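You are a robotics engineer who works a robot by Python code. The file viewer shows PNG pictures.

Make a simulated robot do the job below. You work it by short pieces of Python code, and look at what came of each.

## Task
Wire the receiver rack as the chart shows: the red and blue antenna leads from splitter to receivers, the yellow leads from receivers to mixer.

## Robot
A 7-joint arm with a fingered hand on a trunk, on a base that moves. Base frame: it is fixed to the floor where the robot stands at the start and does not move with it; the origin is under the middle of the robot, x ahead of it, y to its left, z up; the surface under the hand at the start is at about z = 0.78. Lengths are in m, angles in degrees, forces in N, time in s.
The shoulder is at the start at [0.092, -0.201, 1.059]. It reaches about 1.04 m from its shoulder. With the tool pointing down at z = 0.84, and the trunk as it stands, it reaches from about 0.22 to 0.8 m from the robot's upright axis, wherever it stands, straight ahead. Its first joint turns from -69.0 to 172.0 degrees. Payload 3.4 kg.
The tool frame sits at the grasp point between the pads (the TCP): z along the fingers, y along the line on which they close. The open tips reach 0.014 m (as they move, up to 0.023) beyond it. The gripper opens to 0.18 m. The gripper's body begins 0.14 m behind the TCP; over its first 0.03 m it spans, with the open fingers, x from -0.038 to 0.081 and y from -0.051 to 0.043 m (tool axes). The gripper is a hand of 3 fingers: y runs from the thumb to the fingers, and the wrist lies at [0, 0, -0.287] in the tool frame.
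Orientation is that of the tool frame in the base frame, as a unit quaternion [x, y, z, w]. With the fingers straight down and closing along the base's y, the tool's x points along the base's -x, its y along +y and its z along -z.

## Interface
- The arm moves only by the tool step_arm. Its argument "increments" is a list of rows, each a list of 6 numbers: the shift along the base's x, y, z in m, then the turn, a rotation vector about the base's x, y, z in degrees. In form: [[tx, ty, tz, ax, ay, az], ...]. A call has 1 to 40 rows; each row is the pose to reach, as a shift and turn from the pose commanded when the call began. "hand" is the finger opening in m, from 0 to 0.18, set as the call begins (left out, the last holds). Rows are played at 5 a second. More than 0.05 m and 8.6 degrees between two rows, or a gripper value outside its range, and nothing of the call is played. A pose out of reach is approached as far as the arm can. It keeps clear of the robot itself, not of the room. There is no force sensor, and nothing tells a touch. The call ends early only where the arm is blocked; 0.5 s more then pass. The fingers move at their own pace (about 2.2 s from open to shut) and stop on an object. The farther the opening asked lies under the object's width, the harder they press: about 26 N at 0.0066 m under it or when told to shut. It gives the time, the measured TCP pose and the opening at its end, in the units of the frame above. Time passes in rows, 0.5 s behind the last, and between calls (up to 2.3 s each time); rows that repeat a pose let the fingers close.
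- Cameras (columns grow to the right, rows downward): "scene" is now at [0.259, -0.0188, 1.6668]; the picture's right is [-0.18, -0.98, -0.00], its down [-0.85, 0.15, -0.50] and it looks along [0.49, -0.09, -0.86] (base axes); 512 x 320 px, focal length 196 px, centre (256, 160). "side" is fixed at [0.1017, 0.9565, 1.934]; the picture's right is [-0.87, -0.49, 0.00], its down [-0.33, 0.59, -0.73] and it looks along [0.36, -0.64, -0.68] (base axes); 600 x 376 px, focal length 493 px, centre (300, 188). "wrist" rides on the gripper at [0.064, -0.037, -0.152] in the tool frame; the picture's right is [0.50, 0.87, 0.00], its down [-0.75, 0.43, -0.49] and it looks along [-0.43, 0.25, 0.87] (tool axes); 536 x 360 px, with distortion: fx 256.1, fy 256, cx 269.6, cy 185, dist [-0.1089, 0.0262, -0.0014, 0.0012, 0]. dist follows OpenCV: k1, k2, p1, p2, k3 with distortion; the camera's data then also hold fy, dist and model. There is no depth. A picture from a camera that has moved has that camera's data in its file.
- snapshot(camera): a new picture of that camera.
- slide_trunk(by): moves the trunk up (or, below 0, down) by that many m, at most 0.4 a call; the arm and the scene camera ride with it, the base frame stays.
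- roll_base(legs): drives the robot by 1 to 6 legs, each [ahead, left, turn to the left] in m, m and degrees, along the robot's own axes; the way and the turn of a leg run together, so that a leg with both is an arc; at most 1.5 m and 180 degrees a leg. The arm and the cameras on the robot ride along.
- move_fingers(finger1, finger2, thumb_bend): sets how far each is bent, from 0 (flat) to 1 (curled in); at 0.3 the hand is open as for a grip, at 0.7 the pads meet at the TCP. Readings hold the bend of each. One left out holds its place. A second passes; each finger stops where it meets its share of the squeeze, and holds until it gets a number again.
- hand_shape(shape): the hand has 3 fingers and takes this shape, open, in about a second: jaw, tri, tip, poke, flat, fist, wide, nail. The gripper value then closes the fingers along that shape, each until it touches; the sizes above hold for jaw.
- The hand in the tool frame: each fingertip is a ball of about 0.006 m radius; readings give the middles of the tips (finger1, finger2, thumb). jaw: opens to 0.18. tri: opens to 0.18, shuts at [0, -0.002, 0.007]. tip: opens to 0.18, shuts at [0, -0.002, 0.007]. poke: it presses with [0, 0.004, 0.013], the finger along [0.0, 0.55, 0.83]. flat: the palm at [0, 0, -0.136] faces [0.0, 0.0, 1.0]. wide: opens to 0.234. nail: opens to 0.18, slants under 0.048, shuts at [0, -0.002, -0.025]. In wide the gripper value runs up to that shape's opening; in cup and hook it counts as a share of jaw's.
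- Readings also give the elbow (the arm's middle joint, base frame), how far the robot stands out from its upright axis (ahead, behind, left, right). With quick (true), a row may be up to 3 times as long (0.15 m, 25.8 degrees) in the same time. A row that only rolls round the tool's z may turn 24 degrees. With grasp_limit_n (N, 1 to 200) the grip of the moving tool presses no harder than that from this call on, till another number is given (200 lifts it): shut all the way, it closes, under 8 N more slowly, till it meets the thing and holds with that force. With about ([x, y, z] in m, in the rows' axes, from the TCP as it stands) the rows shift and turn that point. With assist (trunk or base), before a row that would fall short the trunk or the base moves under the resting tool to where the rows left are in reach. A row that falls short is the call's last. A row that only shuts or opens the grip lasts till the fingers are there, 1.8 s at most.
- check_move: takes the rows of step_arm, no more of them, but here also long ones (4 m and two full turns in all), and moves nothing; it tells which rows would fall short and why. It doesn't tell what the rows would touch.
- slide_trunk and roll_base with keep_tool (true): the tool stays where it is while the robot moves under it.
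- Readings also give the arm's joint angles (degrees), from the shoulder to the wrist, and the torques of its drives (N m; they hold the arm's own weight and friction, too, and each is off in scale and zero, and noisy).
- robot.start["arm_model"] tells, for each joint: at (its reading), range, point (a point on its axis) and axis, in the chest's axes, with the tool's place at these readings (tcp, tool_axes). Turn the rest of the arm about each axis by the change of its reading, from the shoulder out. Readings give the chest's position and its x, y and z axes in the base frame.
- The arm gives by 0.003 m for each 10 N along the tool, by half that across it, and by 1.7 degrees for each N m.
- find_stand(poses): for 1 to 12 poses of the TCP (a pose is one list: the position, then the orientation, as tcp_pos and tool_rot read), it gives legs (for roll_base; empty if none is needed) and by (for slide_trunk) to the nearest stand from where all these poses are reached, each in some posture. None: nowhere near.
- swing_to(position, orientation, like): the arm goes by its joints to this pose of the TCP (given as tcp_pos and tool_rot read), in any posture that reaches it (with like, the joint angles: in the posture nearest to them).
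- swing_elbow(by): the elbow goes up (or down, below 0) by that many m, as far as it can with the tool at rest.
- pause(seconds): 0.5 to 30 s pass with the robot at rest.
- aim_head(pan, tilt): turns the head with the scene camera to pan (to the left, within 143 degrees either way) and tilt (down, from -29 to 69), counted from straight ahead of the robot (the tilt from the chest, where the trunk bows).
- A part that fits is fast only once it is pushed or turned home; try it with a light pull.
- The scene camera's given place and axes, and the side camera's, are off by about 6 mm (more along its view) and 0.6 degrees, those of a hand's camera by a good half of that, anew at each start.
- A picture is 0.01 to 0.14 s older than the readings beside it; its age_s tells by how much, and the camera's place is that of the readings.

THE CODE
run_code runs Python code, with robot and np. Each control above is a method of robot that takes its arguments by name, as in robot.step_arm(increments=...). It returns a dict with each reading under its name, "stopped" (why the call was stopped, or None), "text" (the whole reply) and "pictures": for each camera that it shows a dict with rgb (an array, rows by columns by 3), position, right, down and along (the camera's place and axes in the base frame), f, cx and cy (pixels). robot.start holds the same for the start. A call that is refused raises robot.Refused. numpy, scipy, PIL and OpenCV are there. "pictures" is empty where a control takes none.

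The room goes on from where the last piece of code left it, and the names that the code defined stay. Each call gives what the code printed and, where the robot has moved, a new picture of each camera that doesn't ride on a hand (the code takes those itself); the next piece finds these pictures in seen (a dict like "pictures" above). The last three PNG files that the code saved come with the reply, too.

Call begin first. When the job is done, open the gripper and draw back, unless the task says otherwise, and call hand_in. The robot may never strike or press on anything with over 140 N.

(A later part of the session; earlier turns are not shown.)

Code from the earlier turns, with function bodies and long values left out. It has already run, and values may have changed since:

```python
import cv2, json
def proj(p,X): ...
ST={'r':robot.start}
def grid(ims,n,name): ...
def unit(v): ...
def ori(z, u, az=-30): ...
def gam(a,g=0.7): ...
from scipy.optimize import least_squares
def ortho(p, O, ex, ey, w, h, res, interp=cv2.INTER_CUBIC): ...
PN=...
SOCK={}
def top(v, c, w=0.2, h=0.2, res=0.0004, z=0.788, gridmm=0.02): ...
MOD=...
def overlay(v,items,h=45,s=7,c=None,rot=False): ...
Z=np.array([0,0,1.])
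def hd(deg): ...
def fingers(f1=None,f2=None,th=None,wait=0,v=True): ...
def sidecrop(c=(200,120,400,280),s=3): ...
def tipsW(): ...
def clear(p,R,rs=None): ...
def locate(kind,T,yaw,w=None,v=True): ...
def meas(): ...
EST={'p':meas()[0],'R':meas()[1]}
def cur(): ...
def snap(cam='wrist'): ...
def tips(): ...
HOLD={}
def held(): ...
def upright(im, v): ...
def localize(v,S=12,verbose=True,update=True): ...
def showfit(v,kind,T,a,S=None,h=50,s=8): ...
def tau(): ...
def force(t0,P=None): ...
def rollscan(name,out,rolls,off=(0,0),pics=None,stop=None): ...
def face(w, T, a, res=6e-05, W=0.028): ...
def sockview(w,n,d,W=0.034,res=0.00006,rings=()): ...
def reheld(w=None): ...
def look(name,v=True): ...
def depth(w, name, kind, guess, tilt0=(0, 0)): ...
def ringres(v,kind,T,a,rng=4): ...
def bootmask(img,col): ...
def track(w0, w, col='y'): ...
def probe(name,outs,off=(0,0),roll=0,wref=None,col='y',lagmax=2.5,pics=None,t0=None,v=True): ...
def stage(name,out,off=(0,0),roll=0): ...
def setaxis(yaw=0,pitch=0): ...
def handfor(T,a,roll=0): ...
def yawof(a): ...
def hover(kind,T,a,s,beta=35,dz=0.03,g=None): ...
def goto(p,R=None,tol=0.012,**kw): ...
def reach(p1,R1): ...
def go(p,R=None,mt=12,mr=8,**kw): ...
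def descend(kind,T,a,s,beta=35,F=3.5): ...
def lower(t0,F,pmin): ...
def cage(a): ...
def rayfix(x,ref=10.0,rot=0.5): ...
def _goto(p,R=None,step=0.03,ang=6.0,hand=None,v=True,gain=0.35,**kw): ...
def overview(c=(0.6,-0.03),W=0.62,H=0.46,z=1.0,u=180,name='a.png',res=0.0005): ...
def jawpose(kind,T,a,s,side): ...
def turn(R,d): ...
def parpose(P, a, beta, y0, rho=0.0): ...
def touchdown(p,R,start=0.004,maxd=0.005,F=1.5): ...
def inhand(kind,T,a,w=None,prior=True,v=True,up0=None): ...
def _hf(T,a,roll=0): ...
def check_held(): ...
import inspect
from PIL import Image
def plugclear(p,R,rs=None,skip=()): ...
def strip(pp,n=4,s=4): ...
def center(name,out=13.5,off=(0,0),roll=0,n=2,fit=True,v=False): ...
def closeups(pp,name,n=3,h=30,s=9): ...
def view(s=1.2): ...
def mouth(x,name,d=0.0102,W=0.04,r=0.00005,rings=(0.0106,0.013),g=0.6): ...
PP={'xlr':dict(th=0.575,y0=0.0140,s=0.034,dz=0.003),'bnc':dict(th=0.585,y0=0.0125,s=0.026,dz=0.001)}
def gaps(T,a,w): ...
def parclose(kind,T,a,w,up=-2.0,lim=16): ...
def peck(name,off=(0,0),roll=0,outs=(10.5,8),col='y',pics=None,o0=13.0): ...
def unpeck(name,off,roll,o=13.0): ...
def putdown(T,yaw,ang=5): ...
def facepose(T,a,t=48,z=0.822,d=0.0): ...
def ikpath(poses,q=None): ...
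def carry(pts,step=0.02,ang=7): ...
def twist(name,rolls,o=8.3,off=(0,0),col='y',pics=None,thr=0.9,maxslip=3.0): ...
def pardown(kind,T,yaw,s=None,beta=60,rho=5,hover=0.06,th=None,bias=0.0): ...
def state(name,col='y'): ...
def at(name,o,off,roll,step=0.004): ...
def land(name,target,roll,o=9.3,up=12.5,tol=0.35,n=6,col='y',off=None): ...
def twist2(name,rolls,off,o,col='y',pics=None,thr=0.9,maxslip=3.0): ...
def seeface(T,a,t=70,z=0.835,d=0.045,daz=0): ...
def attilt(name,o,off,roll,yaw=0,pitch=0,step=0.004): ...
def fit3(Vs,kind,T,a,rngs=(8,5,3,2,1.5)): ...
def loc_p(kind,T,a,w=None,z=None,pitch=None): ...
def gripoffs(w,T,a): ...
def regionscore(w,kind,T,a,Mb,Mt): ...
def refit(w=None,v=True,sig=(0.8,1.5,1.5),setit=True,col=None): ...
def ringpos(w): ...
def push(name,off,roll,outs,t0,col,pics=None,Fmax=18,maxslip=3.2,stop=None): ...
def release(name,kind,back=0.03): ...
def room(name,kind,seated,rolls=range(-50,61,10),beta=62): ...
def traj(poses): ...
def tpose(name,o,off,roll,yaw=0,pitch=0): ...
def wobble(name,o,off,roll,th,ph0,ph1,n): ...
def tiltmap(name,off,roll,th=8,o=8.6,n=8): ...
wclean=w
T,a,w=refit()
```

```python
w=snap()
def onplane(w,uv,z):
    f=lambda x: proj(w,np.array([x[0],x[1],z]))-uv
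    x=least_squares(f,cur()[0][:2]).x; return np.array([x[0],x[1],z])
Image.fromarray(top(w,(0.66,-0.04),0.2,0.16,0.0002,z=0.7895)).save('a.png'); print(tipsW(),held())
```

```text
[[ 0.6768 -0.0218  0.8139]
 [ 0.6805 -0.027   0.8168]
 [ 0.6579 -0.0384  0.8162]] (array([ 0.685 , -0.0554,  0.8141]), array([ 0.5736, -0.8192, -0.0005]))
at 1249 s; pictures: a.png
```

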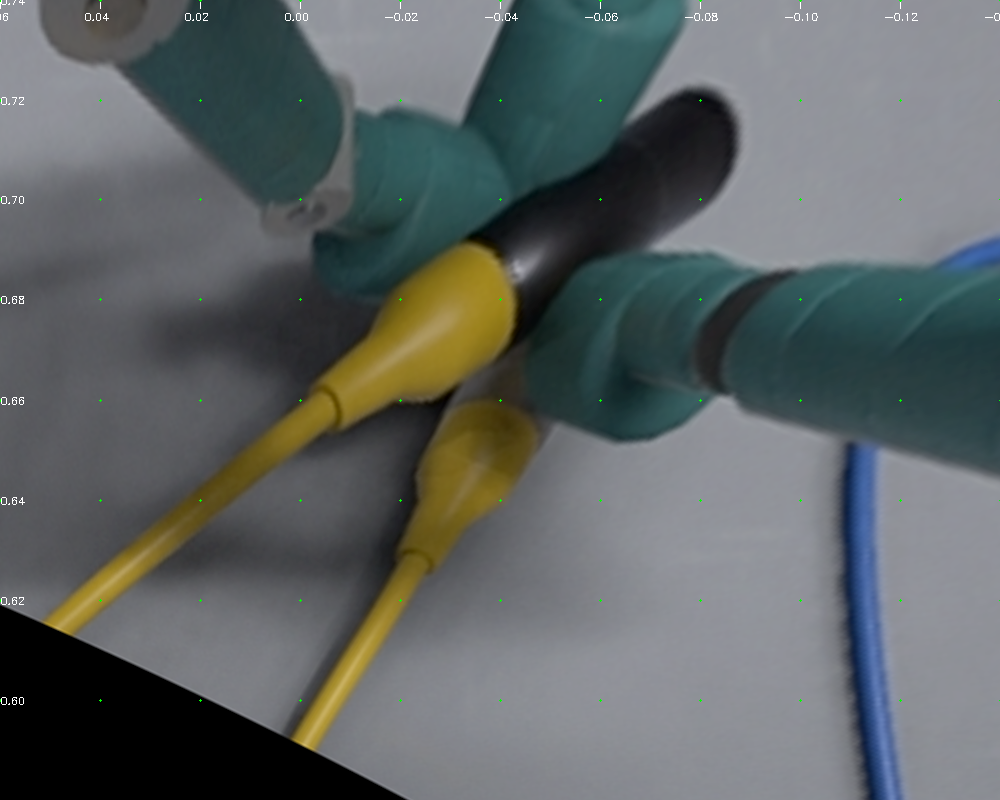

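```python
carry([((0.635,0.0,0.816),-25),((0.62,0.005,0.816),5),((0.575,0.0,0.812),5)],step=0.012,ang=5)
w=snap(); Image.fromarray(top(w,(0.62,-0.03),0.24,0.2,0.00025,z=0.7895)).save('a.png'); print(tipsW(),held(),track(wclean,w))
```

```text
[[ 0.6136  0.0163  0.8118]
 [ 0.6199  0.0168  0.8147]
 [ 0.6185 -0.0085  0.814 ]] (array([0.6468, 0.0066, 0.8121]), array([0.9961, 0.088 , 0.0001])) [ 0.4321 -0.4581]
at 1254 s; pictures: scene, side, a.png
```

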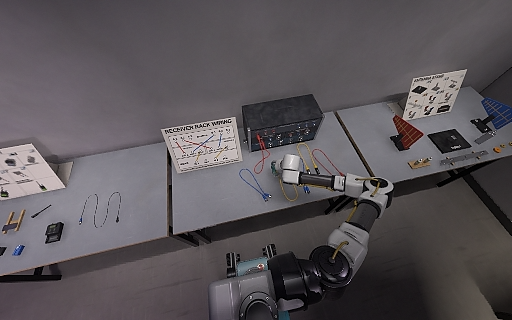

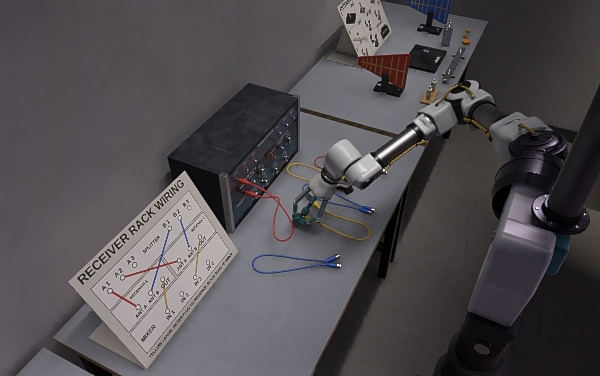

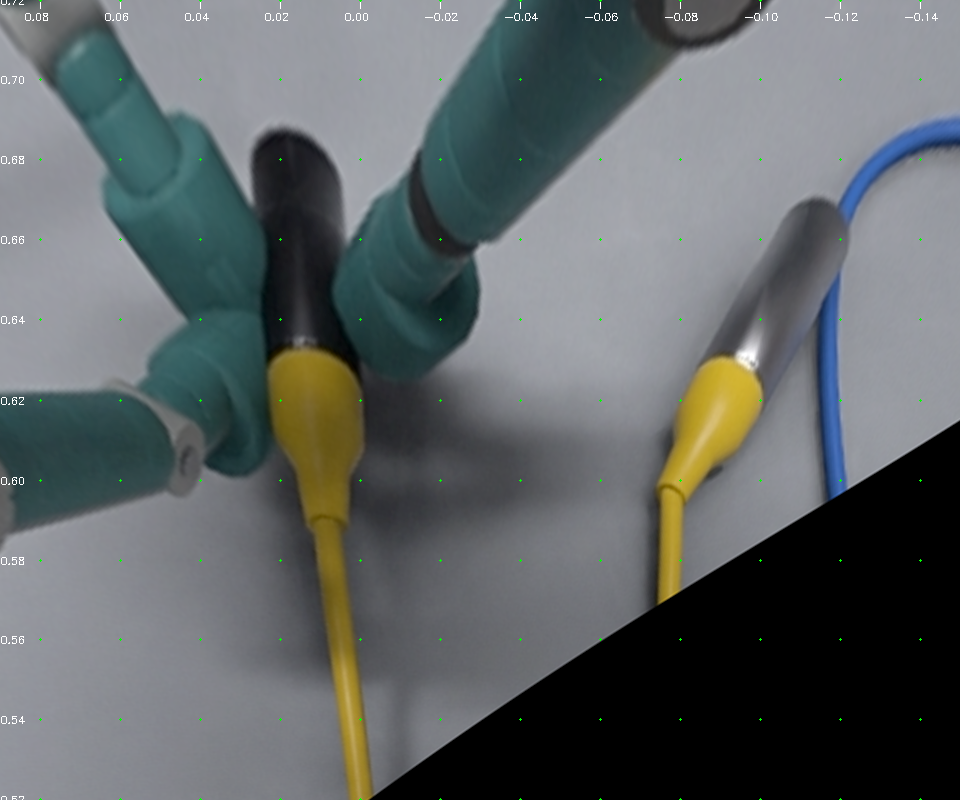

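```python
putdown((0.645,-0.005),-8)
T,a,w=locate('xlr',(0.645,-0.005),-8)
p,R=cur(); goto(p+Z*0.05+np.array([0,-0.05,0]),R,step=0.015,v=False)
fingers(0.5,0.5,0.5,wait=0.5)
pf,Rf=seeface(T,a,t=78,z=0.828,d=0.035,daz=-42); print(clear(pf,Rf),ikpath([(pf+Z*0.1,ori([0,0,-1],hd(250))),(pf+Z*0.05,Rf),(pf,Rf)]))
go(pf+Z*0.1+[-0.05,-0.03,0],ori([0,0,-1],hd(250)),v=False); go(pf+Z*0.05,Rf,v=False); go(pf,Rf,v=False,step=0.015)
w=snap(); T,a,w=locate('xlr',T,yawof(a),w)
f1=face(w,T,a); grid([f1,cv2.resize(gam(upright(overlay(w,[],40,6,c=proj(w,T)),w),0.6),f1.shape[:2])],2,'a.png')
```

```text
bend [0.68, 0.68, 0.55] tips mm [[8.4, 4.8, 7.3], [-9.3, 5.0, 7.1], [-0.5, -40.0, 6.8]] gap 0.0314 
xlr tip [0.648  0.0037 0.7895] yaw -0.4 e 0.26
bend [0.5, 0.5, 0.5] tips mm [[44.1, 24.9, 6.3], [-44.1, 24.2, 6.5], [0.3, -51.0, 6.1]] gap 0.0732 
{'table': (np.float64(29.9), 22), 'rack': (np.float64(22.2), 38), 'chart': np.float64(199.5)} [([86.0, 42.0, -95.0, 85.0, 87.0, -82.0, -86.0], np.float64(0.0)), ([81.0, 36.0, -91.0, 67.0, 97.0, -84.0, -168.0], np.float64(0.0)), ([77.0, 34.0, -92.0, 62.0, 96.0, -80.0, -170.0], np.float64(0.0023))]
xlr tip [0.6454 0.0037 0.7895] yaw -0.3 e 0.23
at 1269 s; pictures: scene, side, a.png
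```

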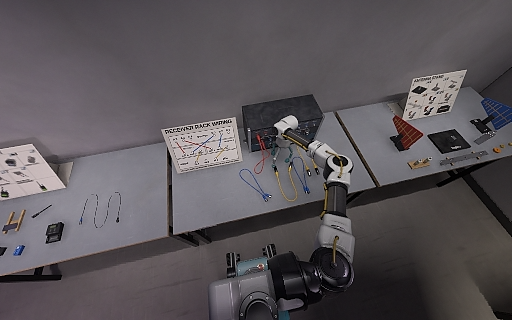

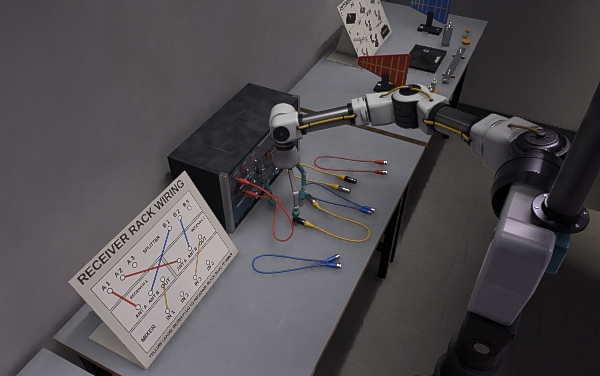

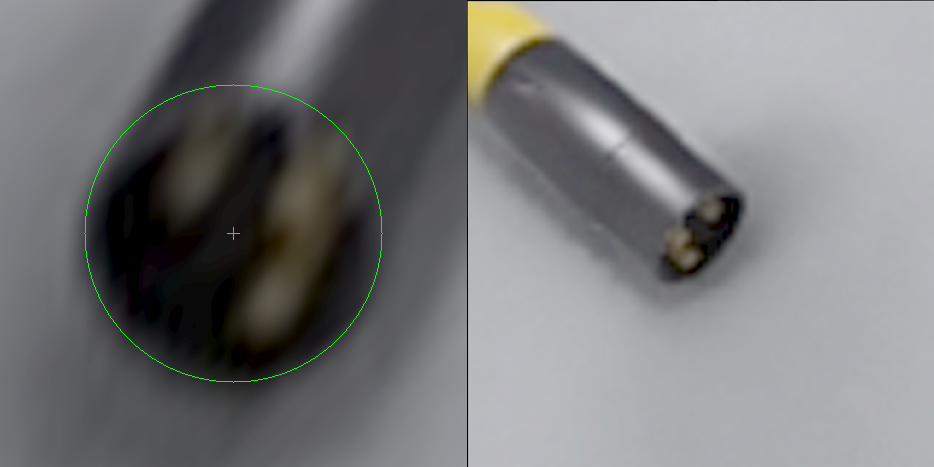

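```python
def pinroll(w,T,a,kind):
    # match three dots (gold pins or dark holes) in the rectified face
    rt=unit(np.cross(a,Z)); up=np.cross(rt,a); im=ortho(w,T,rt,-up,0.024,0.024,0.0001).astype(np.float32); n=im.shape[0]
    g=(im[...,0]-im[...,2]*0.6) if kind=='pins' else -im.mean(2); g=cv2.GaussianBlur(g,(0,0),5); best=[]
    for r in range(-180,180,2):
        for dx in (-8,-4,0,4,8):
            for dy in (-8,-4,0,4,8,12):
                s=0
                for k,wt in ((-90,1),(0,1),(90,1),(180,-1.5)):
                    t=np.radians(r+k); s+=wt*g[int(n/2+dy-45*np.cos(t)),int(n/2+dx+45*np.sin(t))]
                best.append((s,r,dx,dy))
    return max(best)[1]
print('roll now',pinroll(w,T,a,'pins'))
def nudge(T,a,dist,s=0.036):
    # push the plug sideways (dist>0: to its left) with the fingertip that is on the far side
    p,R=cur(); lf=unit(np.cross(Z,a))*np.sign(dist); tw=R.apply(np.array(ST['r']['fingertips'])); i=int(np.argmin(tw@lf))
    P=T-a*s-lf*0.022; P[2]=0.7905; q=P-tw[i]; print('finger',i,clear(q,R),clear(q+lf*(0.009+abs(dist)),R))
    go(q+Z*0.035,R,step=0.012,v=False,mt=1); go(q,R,step=0.006,v=False,mt=1)
    goto(q+lf*(0.0075+abs(dist)),R,step=0.002,v=False); goto(q+lf*0.002,R,step=0.005,v=False); goto(q+Z*0.035,R,step=0.01,v=False)
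nudge(T,a,0.012)
go(pf+[0,0.008,0],Rf,v=False,step=0.012); w=snap()
Image.fromarray(top(w,(0.63,0.0),0.16,0.16,0.0003)).save('b.png')
T,a,w=locate('xlr',T+[0,0.008,0],yawof(a),w); print('roll',pinroll(w,T,a,'pins'))
f1=face(w,T,a); grid([f1,cv2.resize(showfit(w,'xlr',T,a,None,50,5),f1.shape[:2])],2,'a.png')
```

```text
roll now 60
finger 0 {'table': (np.float64(3.9), 0), 'rack': (np.float64(72.8), 38), 'chart': np.float64(158.1)} {'table': (np.float64(3.9), 0), 'rack': (np.float64(71.7), 38), 'chart': np.float64(138.6)}
xlr tip [0.6455 0.0207 0.7895] yaw 7.3 e 0.22
roll 68
at 1279 s; pictures: scene, side, b.png, a.png
```

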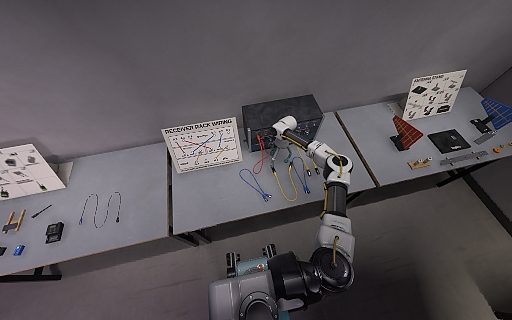

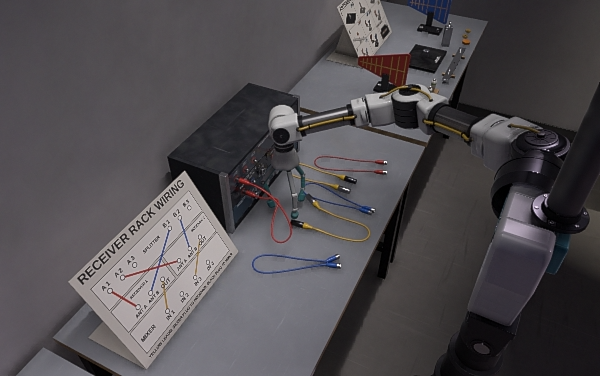

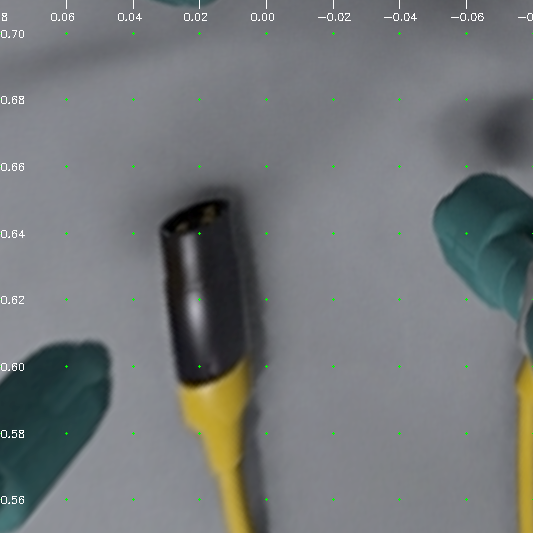

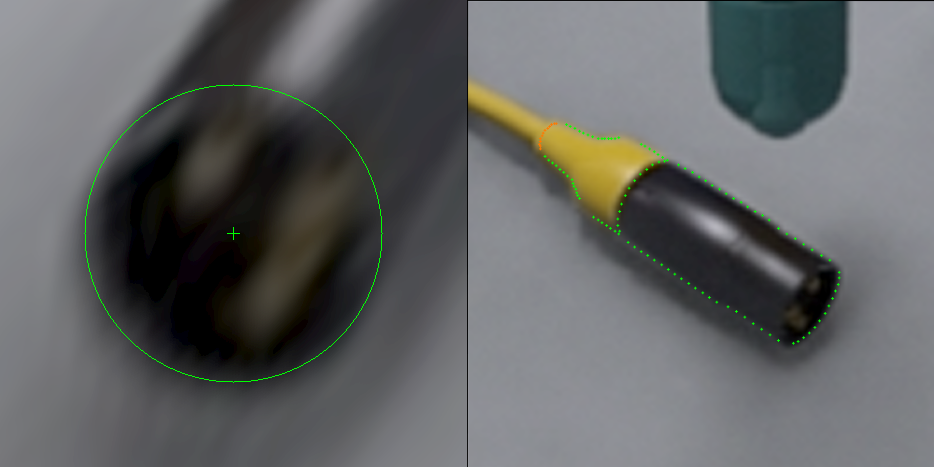

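```python
def toproll(T,a,deg,s=0.033,pre=0.002):
    # deg<0: top goes to the plug's left
    p,R=cur(); rt=unit(np.cross(a,Z)); tw=R.apply(np.array(ST['r']['fingertips'])); i=int(np.argmax(np.abs(tw@a)-10*(tw[:,2]-tw[:,2].min())))
    dph=np.radians(deg)/1.63; P0=T-a*s
    pos=lambda t: P0+rt*(0.0095*np.radians(deg)*t+0.0155*np.sin(dph*(t-0.5)))+Z*(0.0155*np.cos(dph*(t-0.5))-pre)-tw[i]
    print('finger',i,clear(pos(0),R)); go(pos(0)+Z*0.02,R,step=0.012,v=False); goto(pos(0)+Z*0.006,R,step=0.005,v=False); t0=tau(); goto(pos(0),R,step=0.002,v=False,gain=0); print(force(t0).round(1))
    traj([(pos(t),R) for t in np.linspace(0,1,11)[1:]]); print(force(t0).round(1))
    goto(pos(1)+Z*0.02,R,step=0.004,v=False)
toproll(T,a,-78)
go(pf+[0,0.015,0],Rf,v=False,step=0.012); w=snap()
Image.fromarray(top(w,(0.63,0.02),0.16,0.16,0.0003)).save('b.png')
T,a,w=locate('xlr',T+[0,0.010,0],yawof(a),w); print('roll',pinroll(w,T,a,'pins'))
f1=face(w,T,a); grid([f1,cv2.resize(showfit(w,'xlr',T,a,None,50,5),f1.shape[:2])],2,'a.png')
```

```text
finger 2 {'table': (np.float64(14.8), 0), 'rack': (np.float64(129.5), 38), 'chart': np.float64(215.1)}
[ 0.4 -0.3 -6.2]
[ 0.1  1.1 -2.4]
xlr tip [0.6462 0.03   0.7895] yaw 11.9 e 0.26
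roll -6
at 1290 s; pictures: scene, side, b.png, a.png
```

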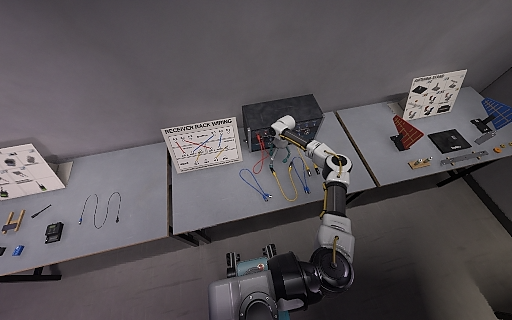

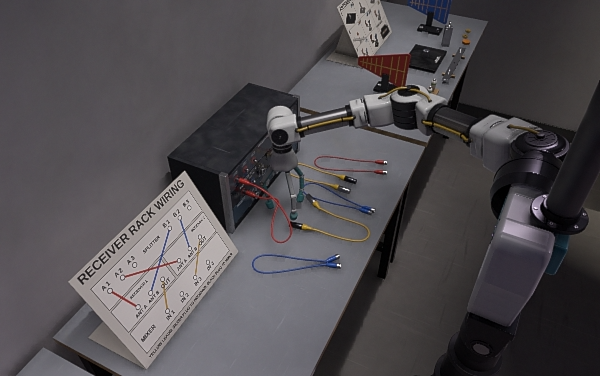

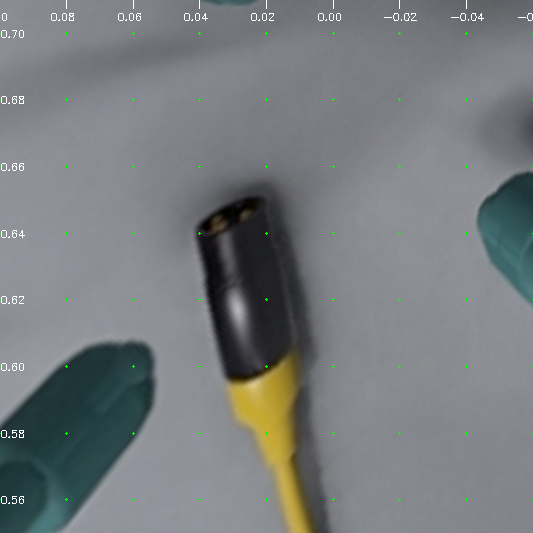

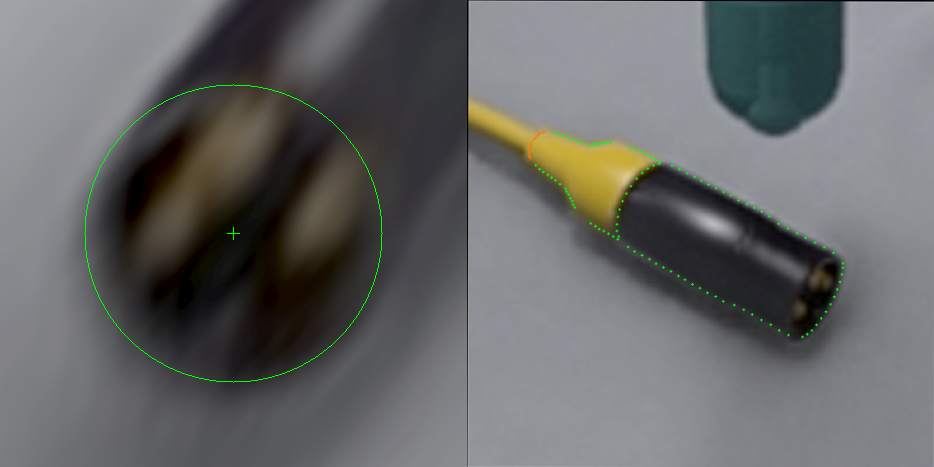

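```python
TB,aB=T.copy(),a.copy()
p,R=cur(); go(p+np.array([-0.03,-0.05,0.07]),R,v=False)
fingers(0.705,0.705,0.575,wait=0.5)
go(np.array([0.60,-0.08,0.92]),ori([0,0,-1],hd(255)),v=False)
p,R=parpose(TB-aB*0.031,aB,62,0.015,5); go(p+np.array([0,-0.09,0.07]),R,v=False); go(p+np.array([0,-0.05,0.036]),R,v=False,step=0.015); go(p+np.array([0,0,0.034]),R,v=False,step=0.012)
T,a,w=pardown('xlr',TB,yawof(aB),beta=62,s=0.031,hover=0.034)
Image.fromarray(view(1.4)).save('b.png'); Image.fromarray(sidecrop((225,160,375,280),4)).save('a.png')
```

```text
bend [0.7, 0.7, 0.57] tips mm [[5.2, 3.9, 8.7], [-6.3, 3.0, 8.4], [0.3, -35.7, 8.1]] gap 0.0256 
bend [0.7, 0.7, 0.57] tips mm [[5.2, 3.9, 8.7], [-6.3, 3.0, 8.4], [0.3, -35.7, 8.1]] gap 0.0256 
xlr tip [0.6457 0.0308 0.7895] yaw 12.1 e 0.29
xlr tip [0.6454 0.0314 0.7895] yaw 12.3 e 0.30
touch at dz 1.0 F -0.3 [False False  True] [[5.2, 3.9, 8.7], [-6.3, 3.0, 8.4], [0.1, -36.4, 6.5]]
xlr tip [0.6455 0.0316 0.7895] yaw 12.1 e 0.25
tips rel. plug (s,right,up): [[35.0, -18.9, 0.2], [25.0, -17.5, 5.8], [30.8, 19.8, 0.2]]
at 1309 s; pictures: scene, side, b.png, a.png
```

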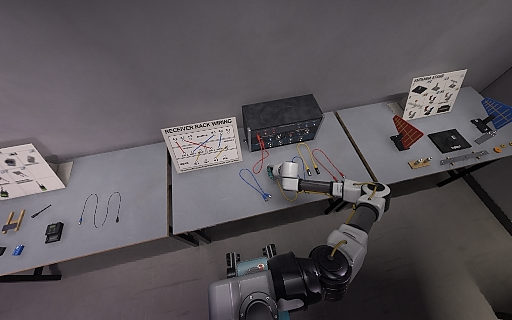

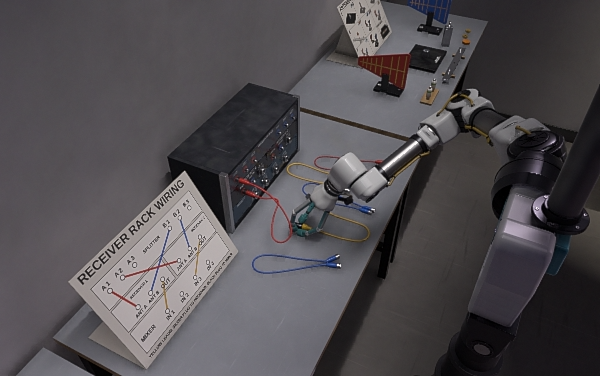

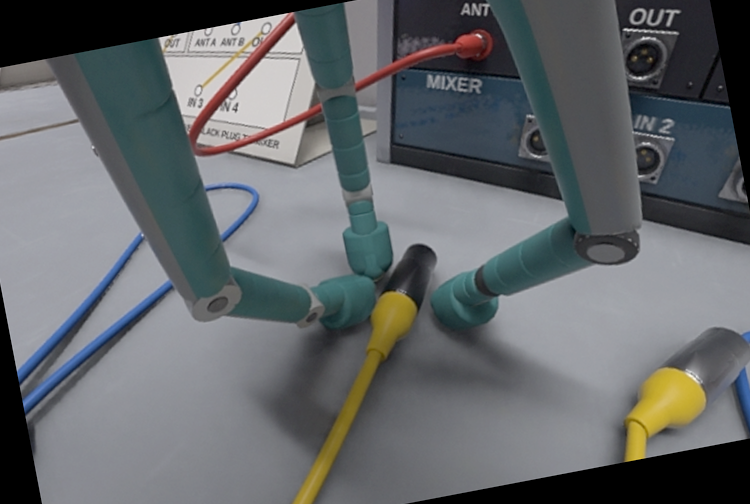

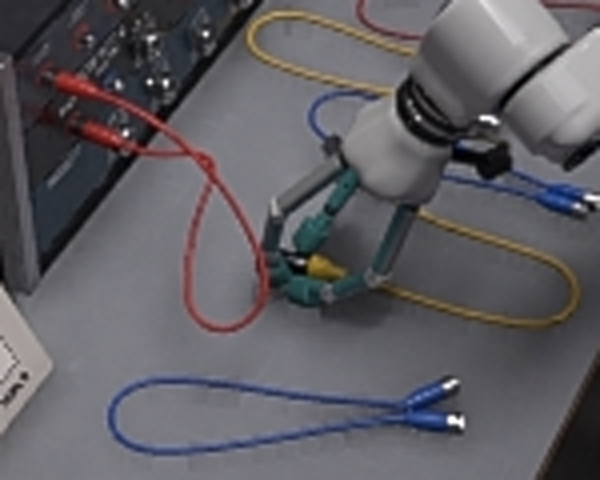

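```python
_p=inspect.getsource(parclose).replace("want=-(MOD[kind]['R']+3.4)","want=-(MOD[kind]['R']+2.3)").replace("np.clip(dz,-1.5,3)","np.clip(dz,-2.2,3)"); open('pc_.py','w').write(_p); exec(compile(_p,'pc_.py','exec'))
T,a,w=parclose('xlr',T,a,w,up=-0.9,lim=16); HOLD['col']='y'
go(*handfor(np.array([0.655,-0.02,0.82]),PN,5),step=0.012,ang=5,v=False)
go(*handfor(np.array([0.72,-0.025,0.824]),PN,8),step=0.012,ang=5,v=False); T,a,w=refit()
go(*handfor(np.array([0.755,-0.015,0.826]),PN,6),step=0.012,ang=5,v=False)
name='IN1'; roll=5
w=stage(name,25,(0,0.3),roll); T,a,w=refit(w); w=stage(name,14,(0,0.3),roll); wclean=w
off,w,h,sl,ok=land(name,np.array([0.0,0.3]),roll,o=9.8,tol=0.45,n=3); pp=[w]; t0=tau()
def search(name,off,roll,o=8.5,th=5,tw=10,n=18,ph0=0,turns=1.0,twc=1.5,ramp=(0,0)):
    ps=[]
    for t in np.linspace(0,1,n+1)[1:]:
        ph=np.radians(ph0+360*turns*t); k=min(1,t*4 if ramp[0] else 1,(1-t)*4 if ramp[1] else 1)
        ps.append(tpose(name,o,off,roll+tw*np.sin(2*np.pi*twc*t),k*th*np.cos(ph),k*th*np.sin(ph)))
    return traj(ps)
def rep(name,t0,pp=None,col='y',lab=''):
    F=force(t0,held()[0]); w,h,sl=state(name,col)
    if pp is not None: pp.append(w)
    print(lab,'F %s hand %s slip %s out %.1f'%(F.round(1),h.round(1),sl.round(1),h[0]+sl[0])); return h,sl,F
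at(name,8.3,off,roll); rep(name,t0,pp)
for kw in [dict(th=0,tw=11,n=20,twc=1),dict(th=5,tw=8,n=28,twc=2,ramp=(1,1),turns=1.5,ph0=90)]:
    search(name,off,roll,o=8.3,**kw); h,sl,F=rep(name,t0,pp)
    if h[0]<9.2 or not np.abs(sl).max()<2.5: break
grid([mouth(x,name,r=0.00009) for x in pp],4,'a.png'); print(tips())
```

```text
tips rel. plug (s,right,up): [[35.0, -18.9, 0.2], [25.0, -17.5, 5.8], [30.8, 19.8, 0.2]]
shift right 3.4 up -0.7
xlr tip [0.6463 0.0316 0.7895] yaw 12.0 e 0.30
tips rel. plug (s,right,up): [[35.8, -15.5, -0.1], [25.8, -14.2, 5.5], [30.8, 24.2, 0.3]]
[[3.8, 1.1, 8.2], [-3.6, 0.8, 7.0], [-0.1, -25.2, 5.6]]
xlr tip [0.6464 0.0316 0.7895] yaw 11.3 e 0.27
moved right -0.3
tips rel. plug (s,right,up): [[35.0, -12.2, 0.7], [29.0, -11.7, 5.2], [32.3, 14.3, 2.6]]
plug tip [0.6449 0.0308 0.8051] yaw 11.8 pitch -1.5 | grip s 30.2 lat 0.1 up -1.2 e 0.27
hold table [-27.1 -11.7  24.2] [-0.883 -0.017  0.468]
hold fit   [-25.7 -12.   22.7] [-0.87  -0.012  0.492] [[3.8, 1.1, 8.2], [-3.6, 0.8, 7.0], [-0.2, -24.0, 5.9]]
refit lat -0.0 up -1.6 s 30.0 dyaw -0.0 dpitch -0.6 | edge-vs-region 3.1 [-25.3 -12.   23.2] [-0.865 -0.012  0.501]
refit lat -0.1 up -1.9 s 30.4 dyaw -0.0 dpitch 0.3 | edge-vs-region 2.0 [-25.5 -11.9  23.5] [-0.868 -0.011  0.496]
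land off [0.  0.3] hand [10.8  0.5 -0.1] slip [0.1 0. ]
land off [-0.3  0.5] hand [10.9  0.1  0.2] slip [ 0.1 -0. ]
 F [ 2.5 -0.2  0.2] hand [10.1 -0.1  0.2] slip [ 0.6 -0. ] out 10.6
 F [ 2.8 -0.4  0.1] hand [ 9.4 -0.  -0.4] slip [2.4 0.4] out 11.9
 F [-1.5  0.1 -0.1] hand [7.8 0.  0.8] slip [ 8.7 -3. ] out 16.5
[[4.7, 0.5, 7.1], [-1.9, 0.6, 7.3], [-0.1, -21.4, 5.1]]
at 1332 s; pictures: scene, side, a.png
```

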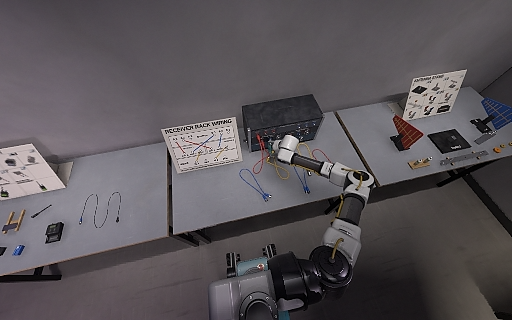

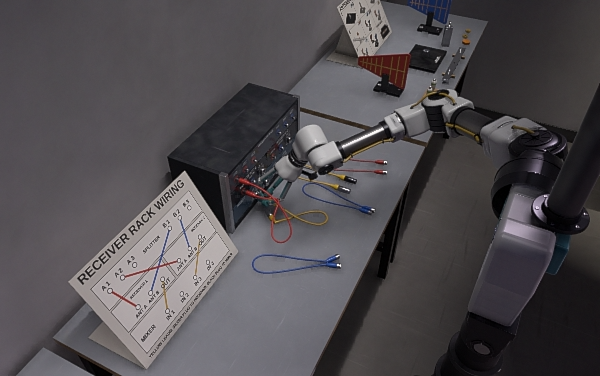

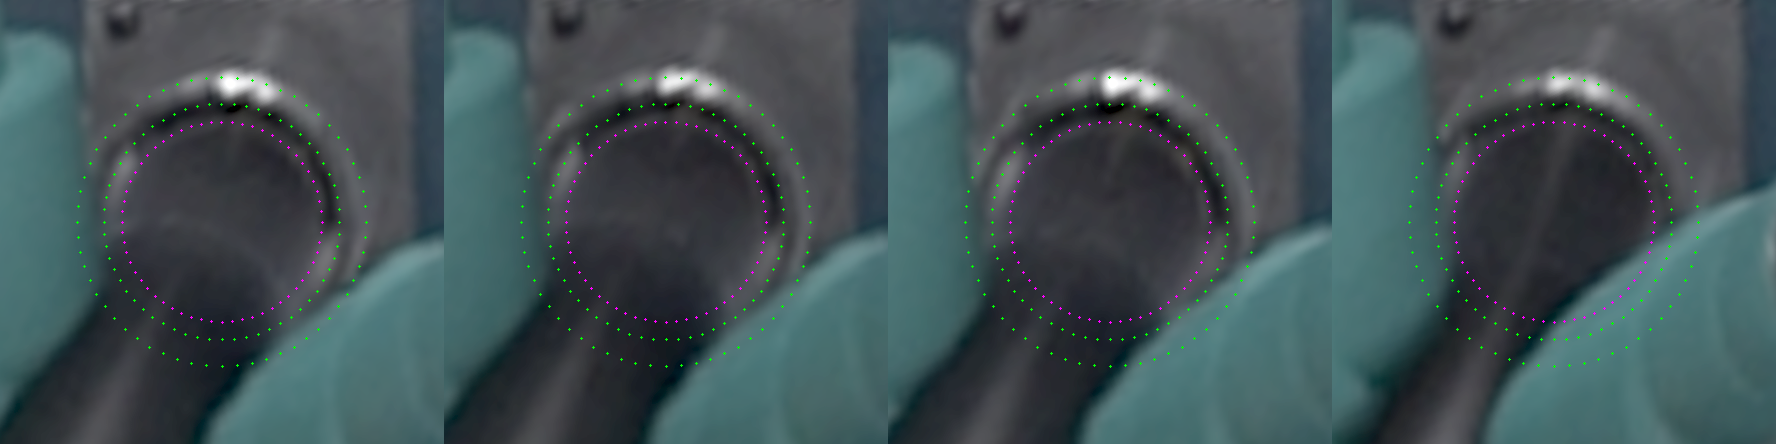

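```python
w=localize(snap(),update=False,verbose=False,S=20)
outs=[]
for pt in (8,16):
    Td,ad,s=depth(w,'IN1','xlr',10,(3,pt)); print(s,gripoffs(w,Td,ad).round(1)); outs.append(gam(showfit(w,'xlr',Td,ad,SOCK['IN1'],55,7),0.8))
grid(outs,2,'a.png'); Image.fromarray(gam(sidecrop((235,165,315,235),10),0.8)).save('b.png')
```

```text
depth-fit out 8.5 yaw -1.3 pitch 10.2 e 0.35 [ 0.5 -8.3 29.6]
depth-fit out 2.2 yaw 2.1 pitch 27.3 e 0.38 [  2.5 -15.6  32.7]
at 1332 s; pictures: a.png, b.png
```

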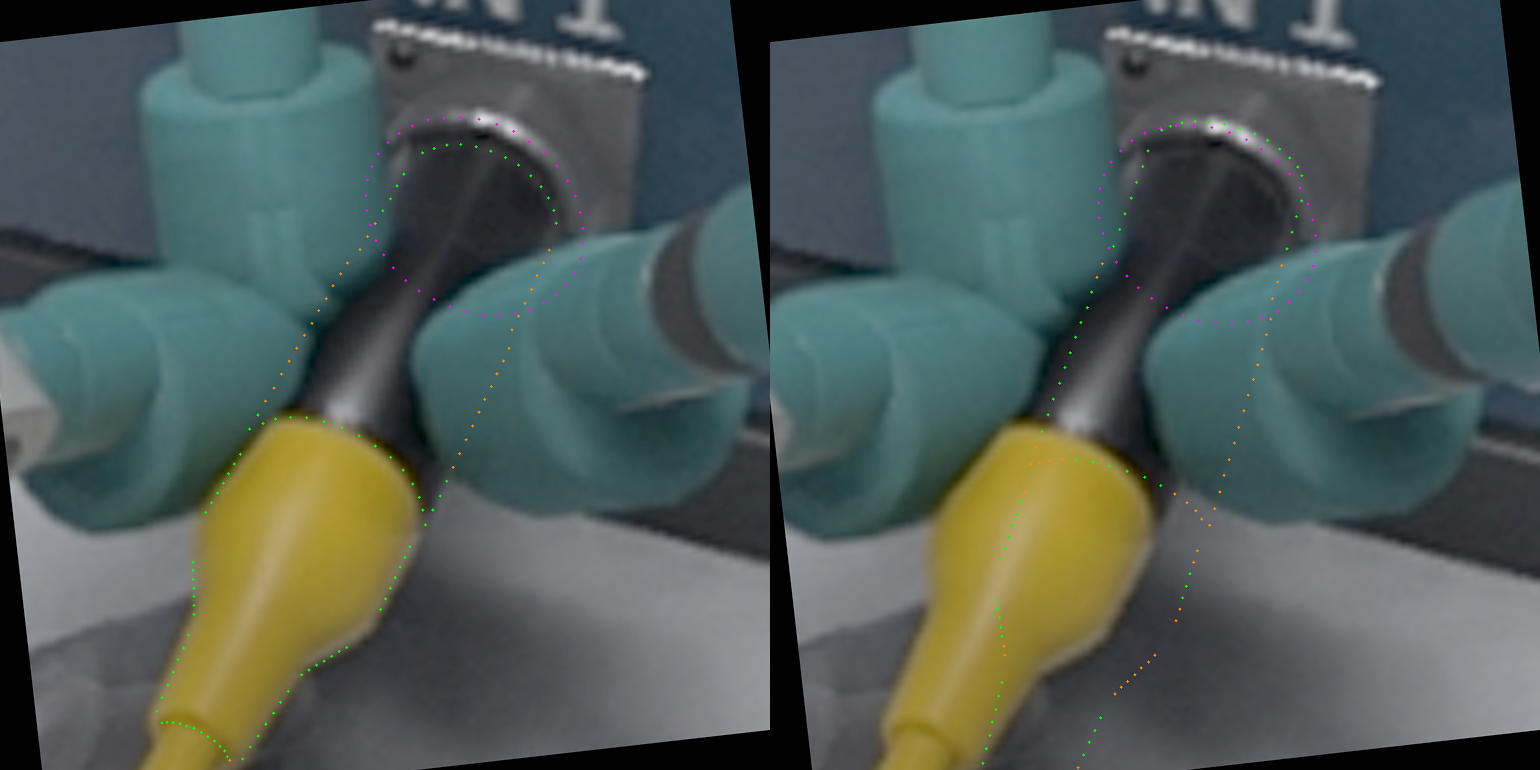

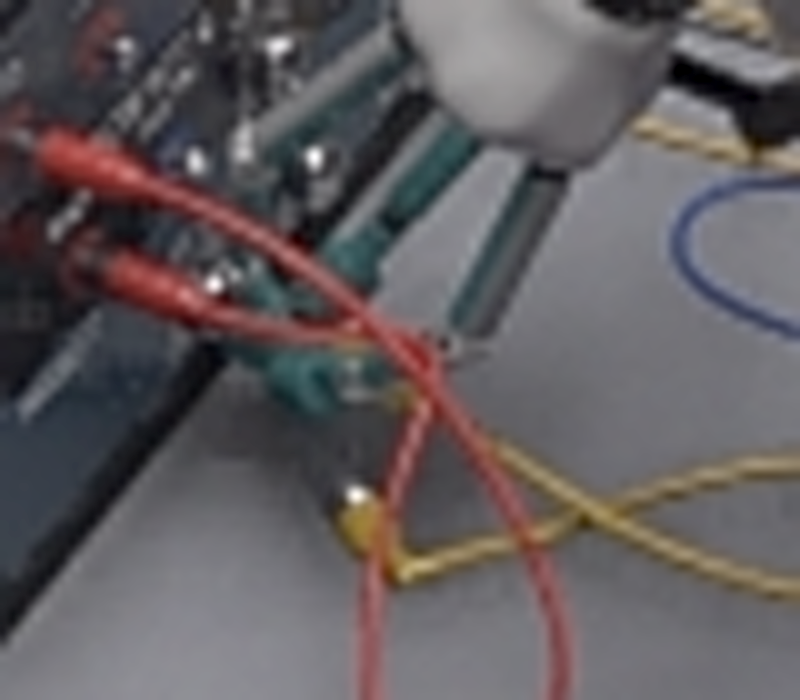

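```python
Td,ad,s=depth(w,'IN1','xlr',10,(3,8))
HOLD['T']=w['R'].inv().apply(Td-w['tcp']); HOLD['a']=w['R'].inv().apply(ad); wclean=w
EST['p'],EST['R']=w['tcp'].copy(),w['R']
R_=cur()[1]; roll=min(np.arange(-20,30,0.5),key=lambda r:(handfor(Td,ad,r)[1]*R_.inv()).magnitude()); print('roll',roll)
pp=[]; t0=tau()
for o,z,pt in [(7.3,-0.3,7),(7.0,-0.5,3),(6.5,-0.5,0),(5.5,-0.5,-2)]:
    attilt('IN1',o,(0,z),roll,0,pt); h,sl,F=rep('IN1',t0,pp,lab=str((o,pt)))
    if not np.abs(sl).max()<3: break
grid([mouth(x,'IN1',r=0.00009) for x in pp],4,'a.png'); print(tips())
```

```text
roll 5.0
(7.3, 7) F [-0.5  0.  -0.3] hand [ 7.8 -0.1 -0.5] slip [ 0.1 -0.2] out 7.9
(7.0, 3) F [-0.9 -0.   0.6] hand [ 7.2 -0.1 -0.6] slip [ 0.2 -0.3] out 7.4
(6.5, 0) F [-2.2 -0.1  2.1] hand [ 7.  -0.1 -0.8] slip [ 0.4 -0.1] out 7.4
(5.5, -2) F [-1.7 -0.3  1.9] hand [ 6.  -0.4 -0.8] slip [ 0.2 -0.1] out 6.2
[[4.7, 0.5, 7.1], [-1.9, 0.6, 7.3], [-0.1, -21.4, 5.1]]
at 1335 s; pictures: scene, side, a.png
```

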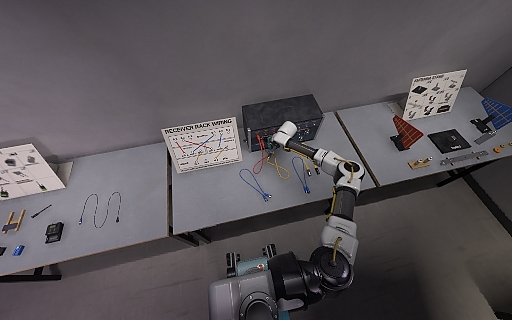

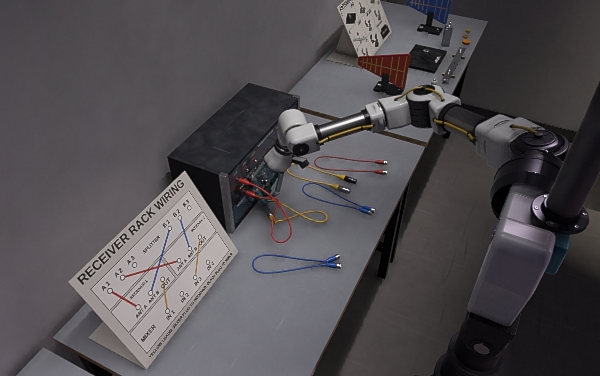

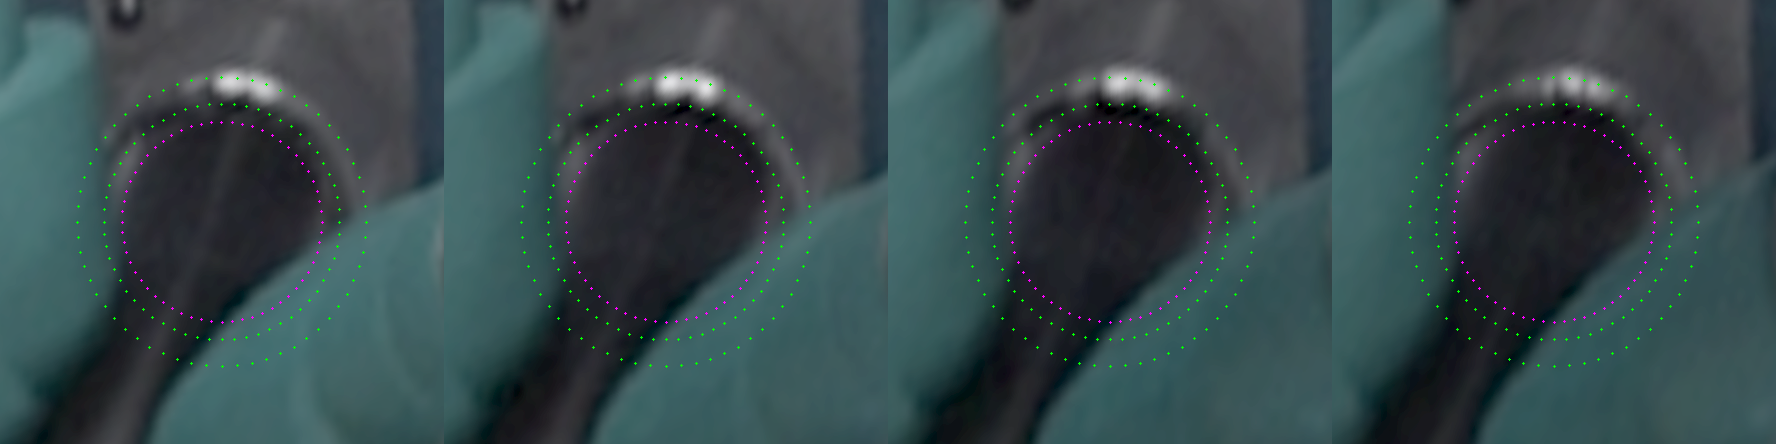

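```python
print([ (o,clear(*tpose('IN1',o,(0,-0.5),roll,0,0))['rack'],plugclear(*tpose('IN1',o,(0,-0.5),roll,0,0))['R1A']) for o in (4,0,-4)])
pp=[]
for o in (3.5,1.5,-0.5):
    attilt('IN1',o,(0,-0.5),roll,0,0); h,sl,F=rep('IN1',t0,pp,lab=str(o))
    if not np.abs(sl).max()<2 or F[0]>5: break
w=pp[-1]; Td,ad,s=depth(w,'IN1','xlr',h[0]+sl[0],(0,0)); print(s,tips())
grid([mouth(pp[-1],'IN1',r=0.000052),gam(showfit(w,'xlr',Td,ad,SOCK['IN1'],55,7),0.8)[:769,:769]],2,'a.png')
```

```text
[(4, (np.float64(8.8), 14), (np.float64(24.9), 15)), (0, (np.float64(4.8), 14), (np.float64(24.9), 15)), (-4, (np.float64(0.8), 14), (np.float64(24.9), 15))]
3.5 F [-0.5 -0.   0.7] hand [ 3.7 -0.4 -0.9] slip [ 0.5 -0.1] out 4.2
1.5 F [-1.4  0.1  1.7] hand [ 2.4 -0.3 -1. ] slip [ 0.5 -0.2] out 2.9
-0.5 F [ 4.6  0.8 -1.2] hand [ 1.7 -0.3 -0.7] slip [0.9 0. ] out 2.6
depth-fit out 2.1 yaw -0.4 pitch 0.7 e 0.32 [[4.7, 0.5, 7.1], [-0.6, 0.0, 7.4], [-0.1, -21.4, 5.1]]
at 1337 s; pictures: scene, side, a.png
```

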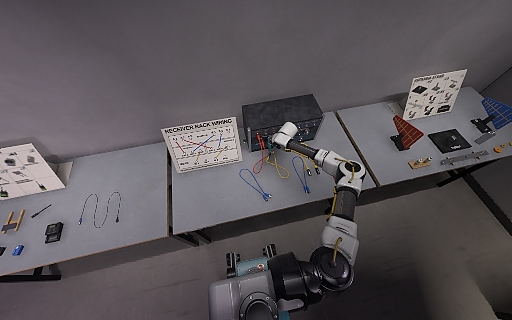

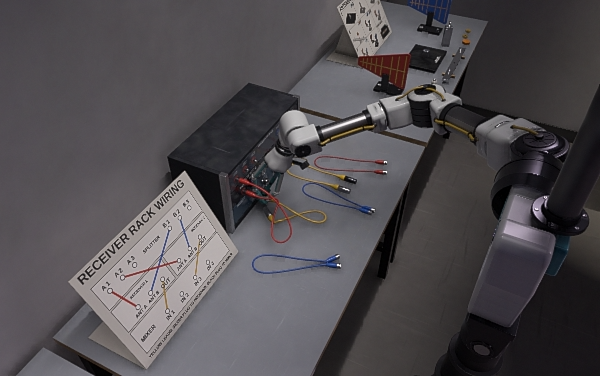

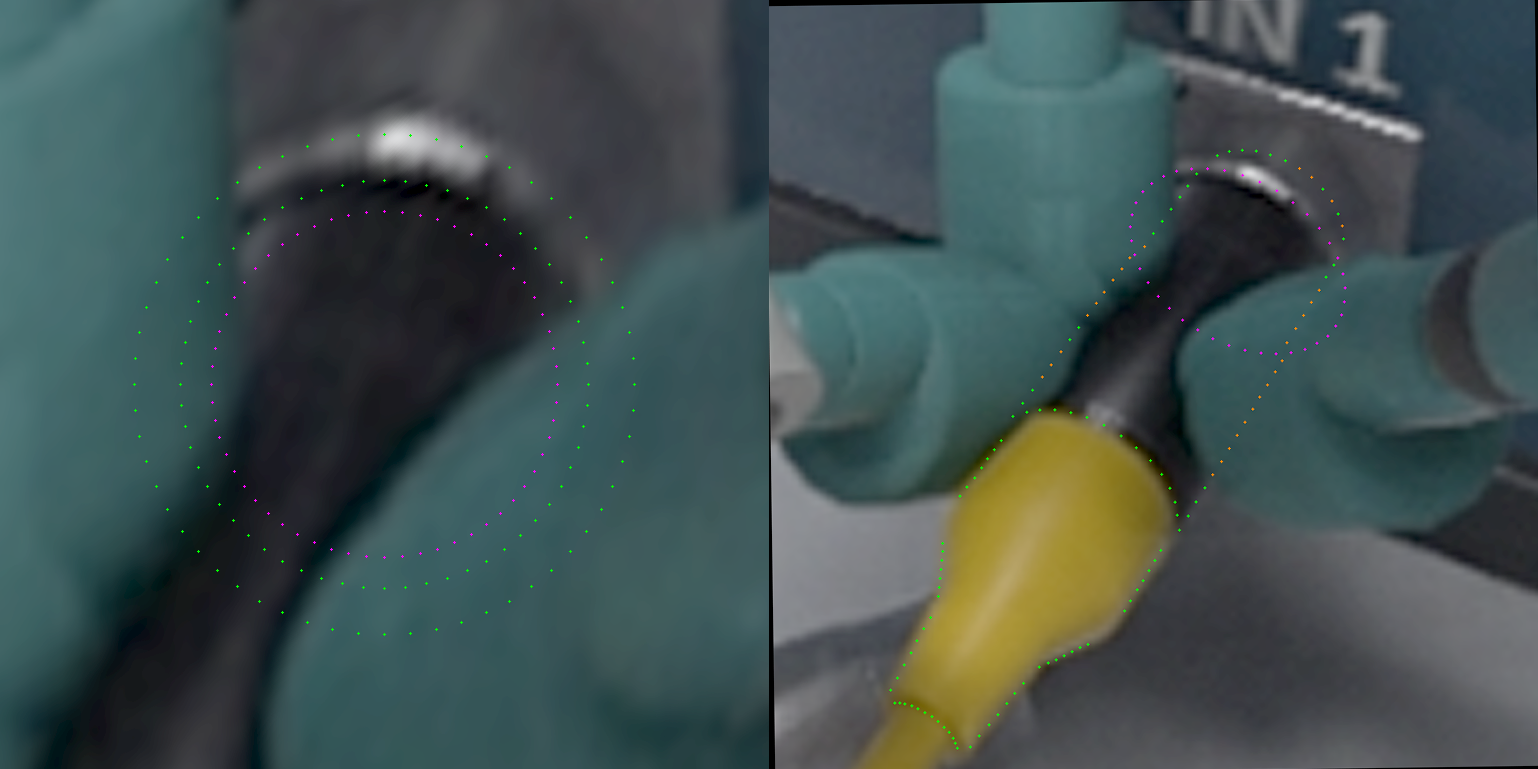

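```python
print(MOD,PP)
w=snap(); Image.fromarray(view(1.6)).save('a.png')
Image.fromarray(sidecrop((200,100,400,260),4)).save('b.png')
```

```text
{'bnc': {'seg': [(1, 7.55, 10.2, 7.55), (13.5, 7.05, 31, 7.05), (33.5, 6.7, 42.6, 4.2)], 'ring': [(0, 7.55, 'tip'), (11.5, 7.3, 'mid'), (44.01, 3.4, 'mid')], 'R': 7.5}, 'xlr': {'seg': [(1, 9, 14, 9), (16.5, 9.5, 41, 9.5), (44, 9.05, 51.5, 9.05), (55, 8.2, 60, 5.6), (62.8, 4.95, 70.5, 4.1)], 'ring': [(0, 9, 'tip'), (42, 9.3, 'mid'), (72, 3.5, 'mid')], 'R': 9.5}} {'xlr': {'th': 0.575, 'y0': 0.014, 's': 0.034, 'dz': 0.002}, 'bnc': {'th': 0.585, 'y0': 0.0125, 's': 0.024, 'dz': 0.0005}}
at 1337 s; pictures: a.png, b.png
```

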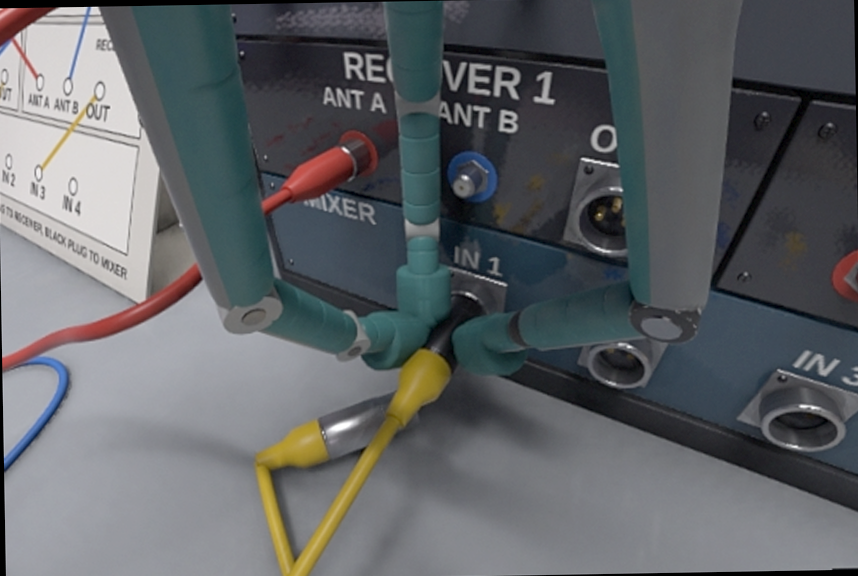

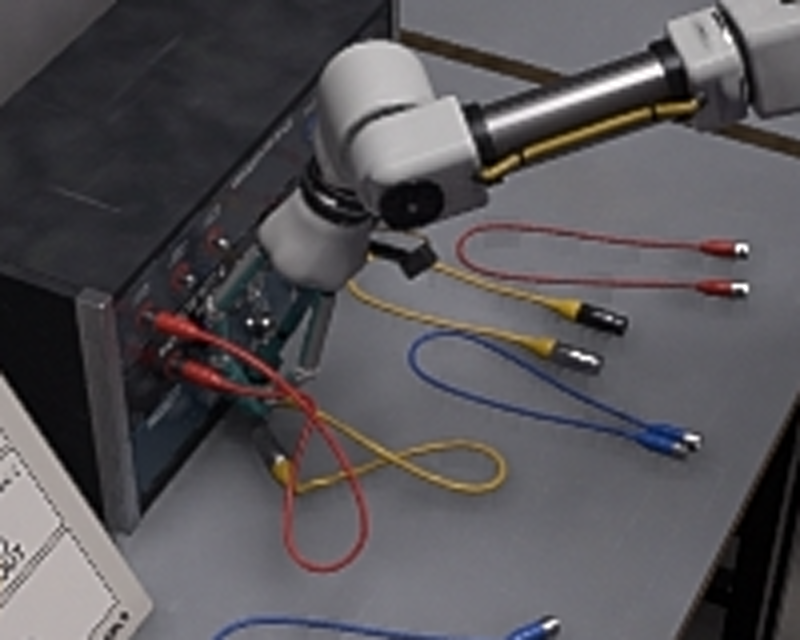

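```python
pp=[]
rep('IN1',t0,pp,lab='now')
for o in (-2,-3.5,-5):
    attilt('IN1',o,(0,-0.5),roll,0,0); h,sl,F=rep('IN1',t0,pp,lab='cmd %.1f'%o); print(clear(*meas()),tips())
    if F[0]>17 or abs(sl).max()>3: break
strip(pp)
```

```text
now F [ 4.6  0.8 -1.2] hand [ 1.7 -0.3 -0.7] slip [0.9 0. ] out 2.7
cmd -2.0 F [ 5.5  0.1 -0.7] hand [ 1.4 -0.4 -0.7] slip [ 1.1 -0.2] out 2.5
{'table': (np.float64(45.7), 23), 'rack': (np.float64(6.1), 17), 'chart': np.float64(177.9)} [[6.2, 0.2, 8.2], [-1.4, -0.2, 6.8], [-0.1, -21.4, 5.1]]
cmd -3.5 F [ 7.9  0.3 -1.4] hand [ 0.9 -0.4 -0.8] slip [ 1.5 -0.1] out 2.4
{'table': (np.float64(44.7), 23), 'rack': (np.float64(6.8), 17), 'chart': np.float64(178.6)} [[6.2, 0.2, 8.2], [-1.4, -0.2, 6.8], [-0.1, -21.4, 5.1]]
cmd -5.0 F [10.1  0.7 -1.8] hand [ 0.5 -0.3 -0.9] slip [1.7 0. ] out 2.2
{'table': (np.float64(44.7), 23), 'rack': (np.float64(6.4), 17), 'chart': np.float64(178.5)} [[6.2, 0.2, 8.2], [0.6, -0.3, 5.8], [-0.1, -21.4, 5.1]]
at 1339 s; pictures: scene, side, a.png
```

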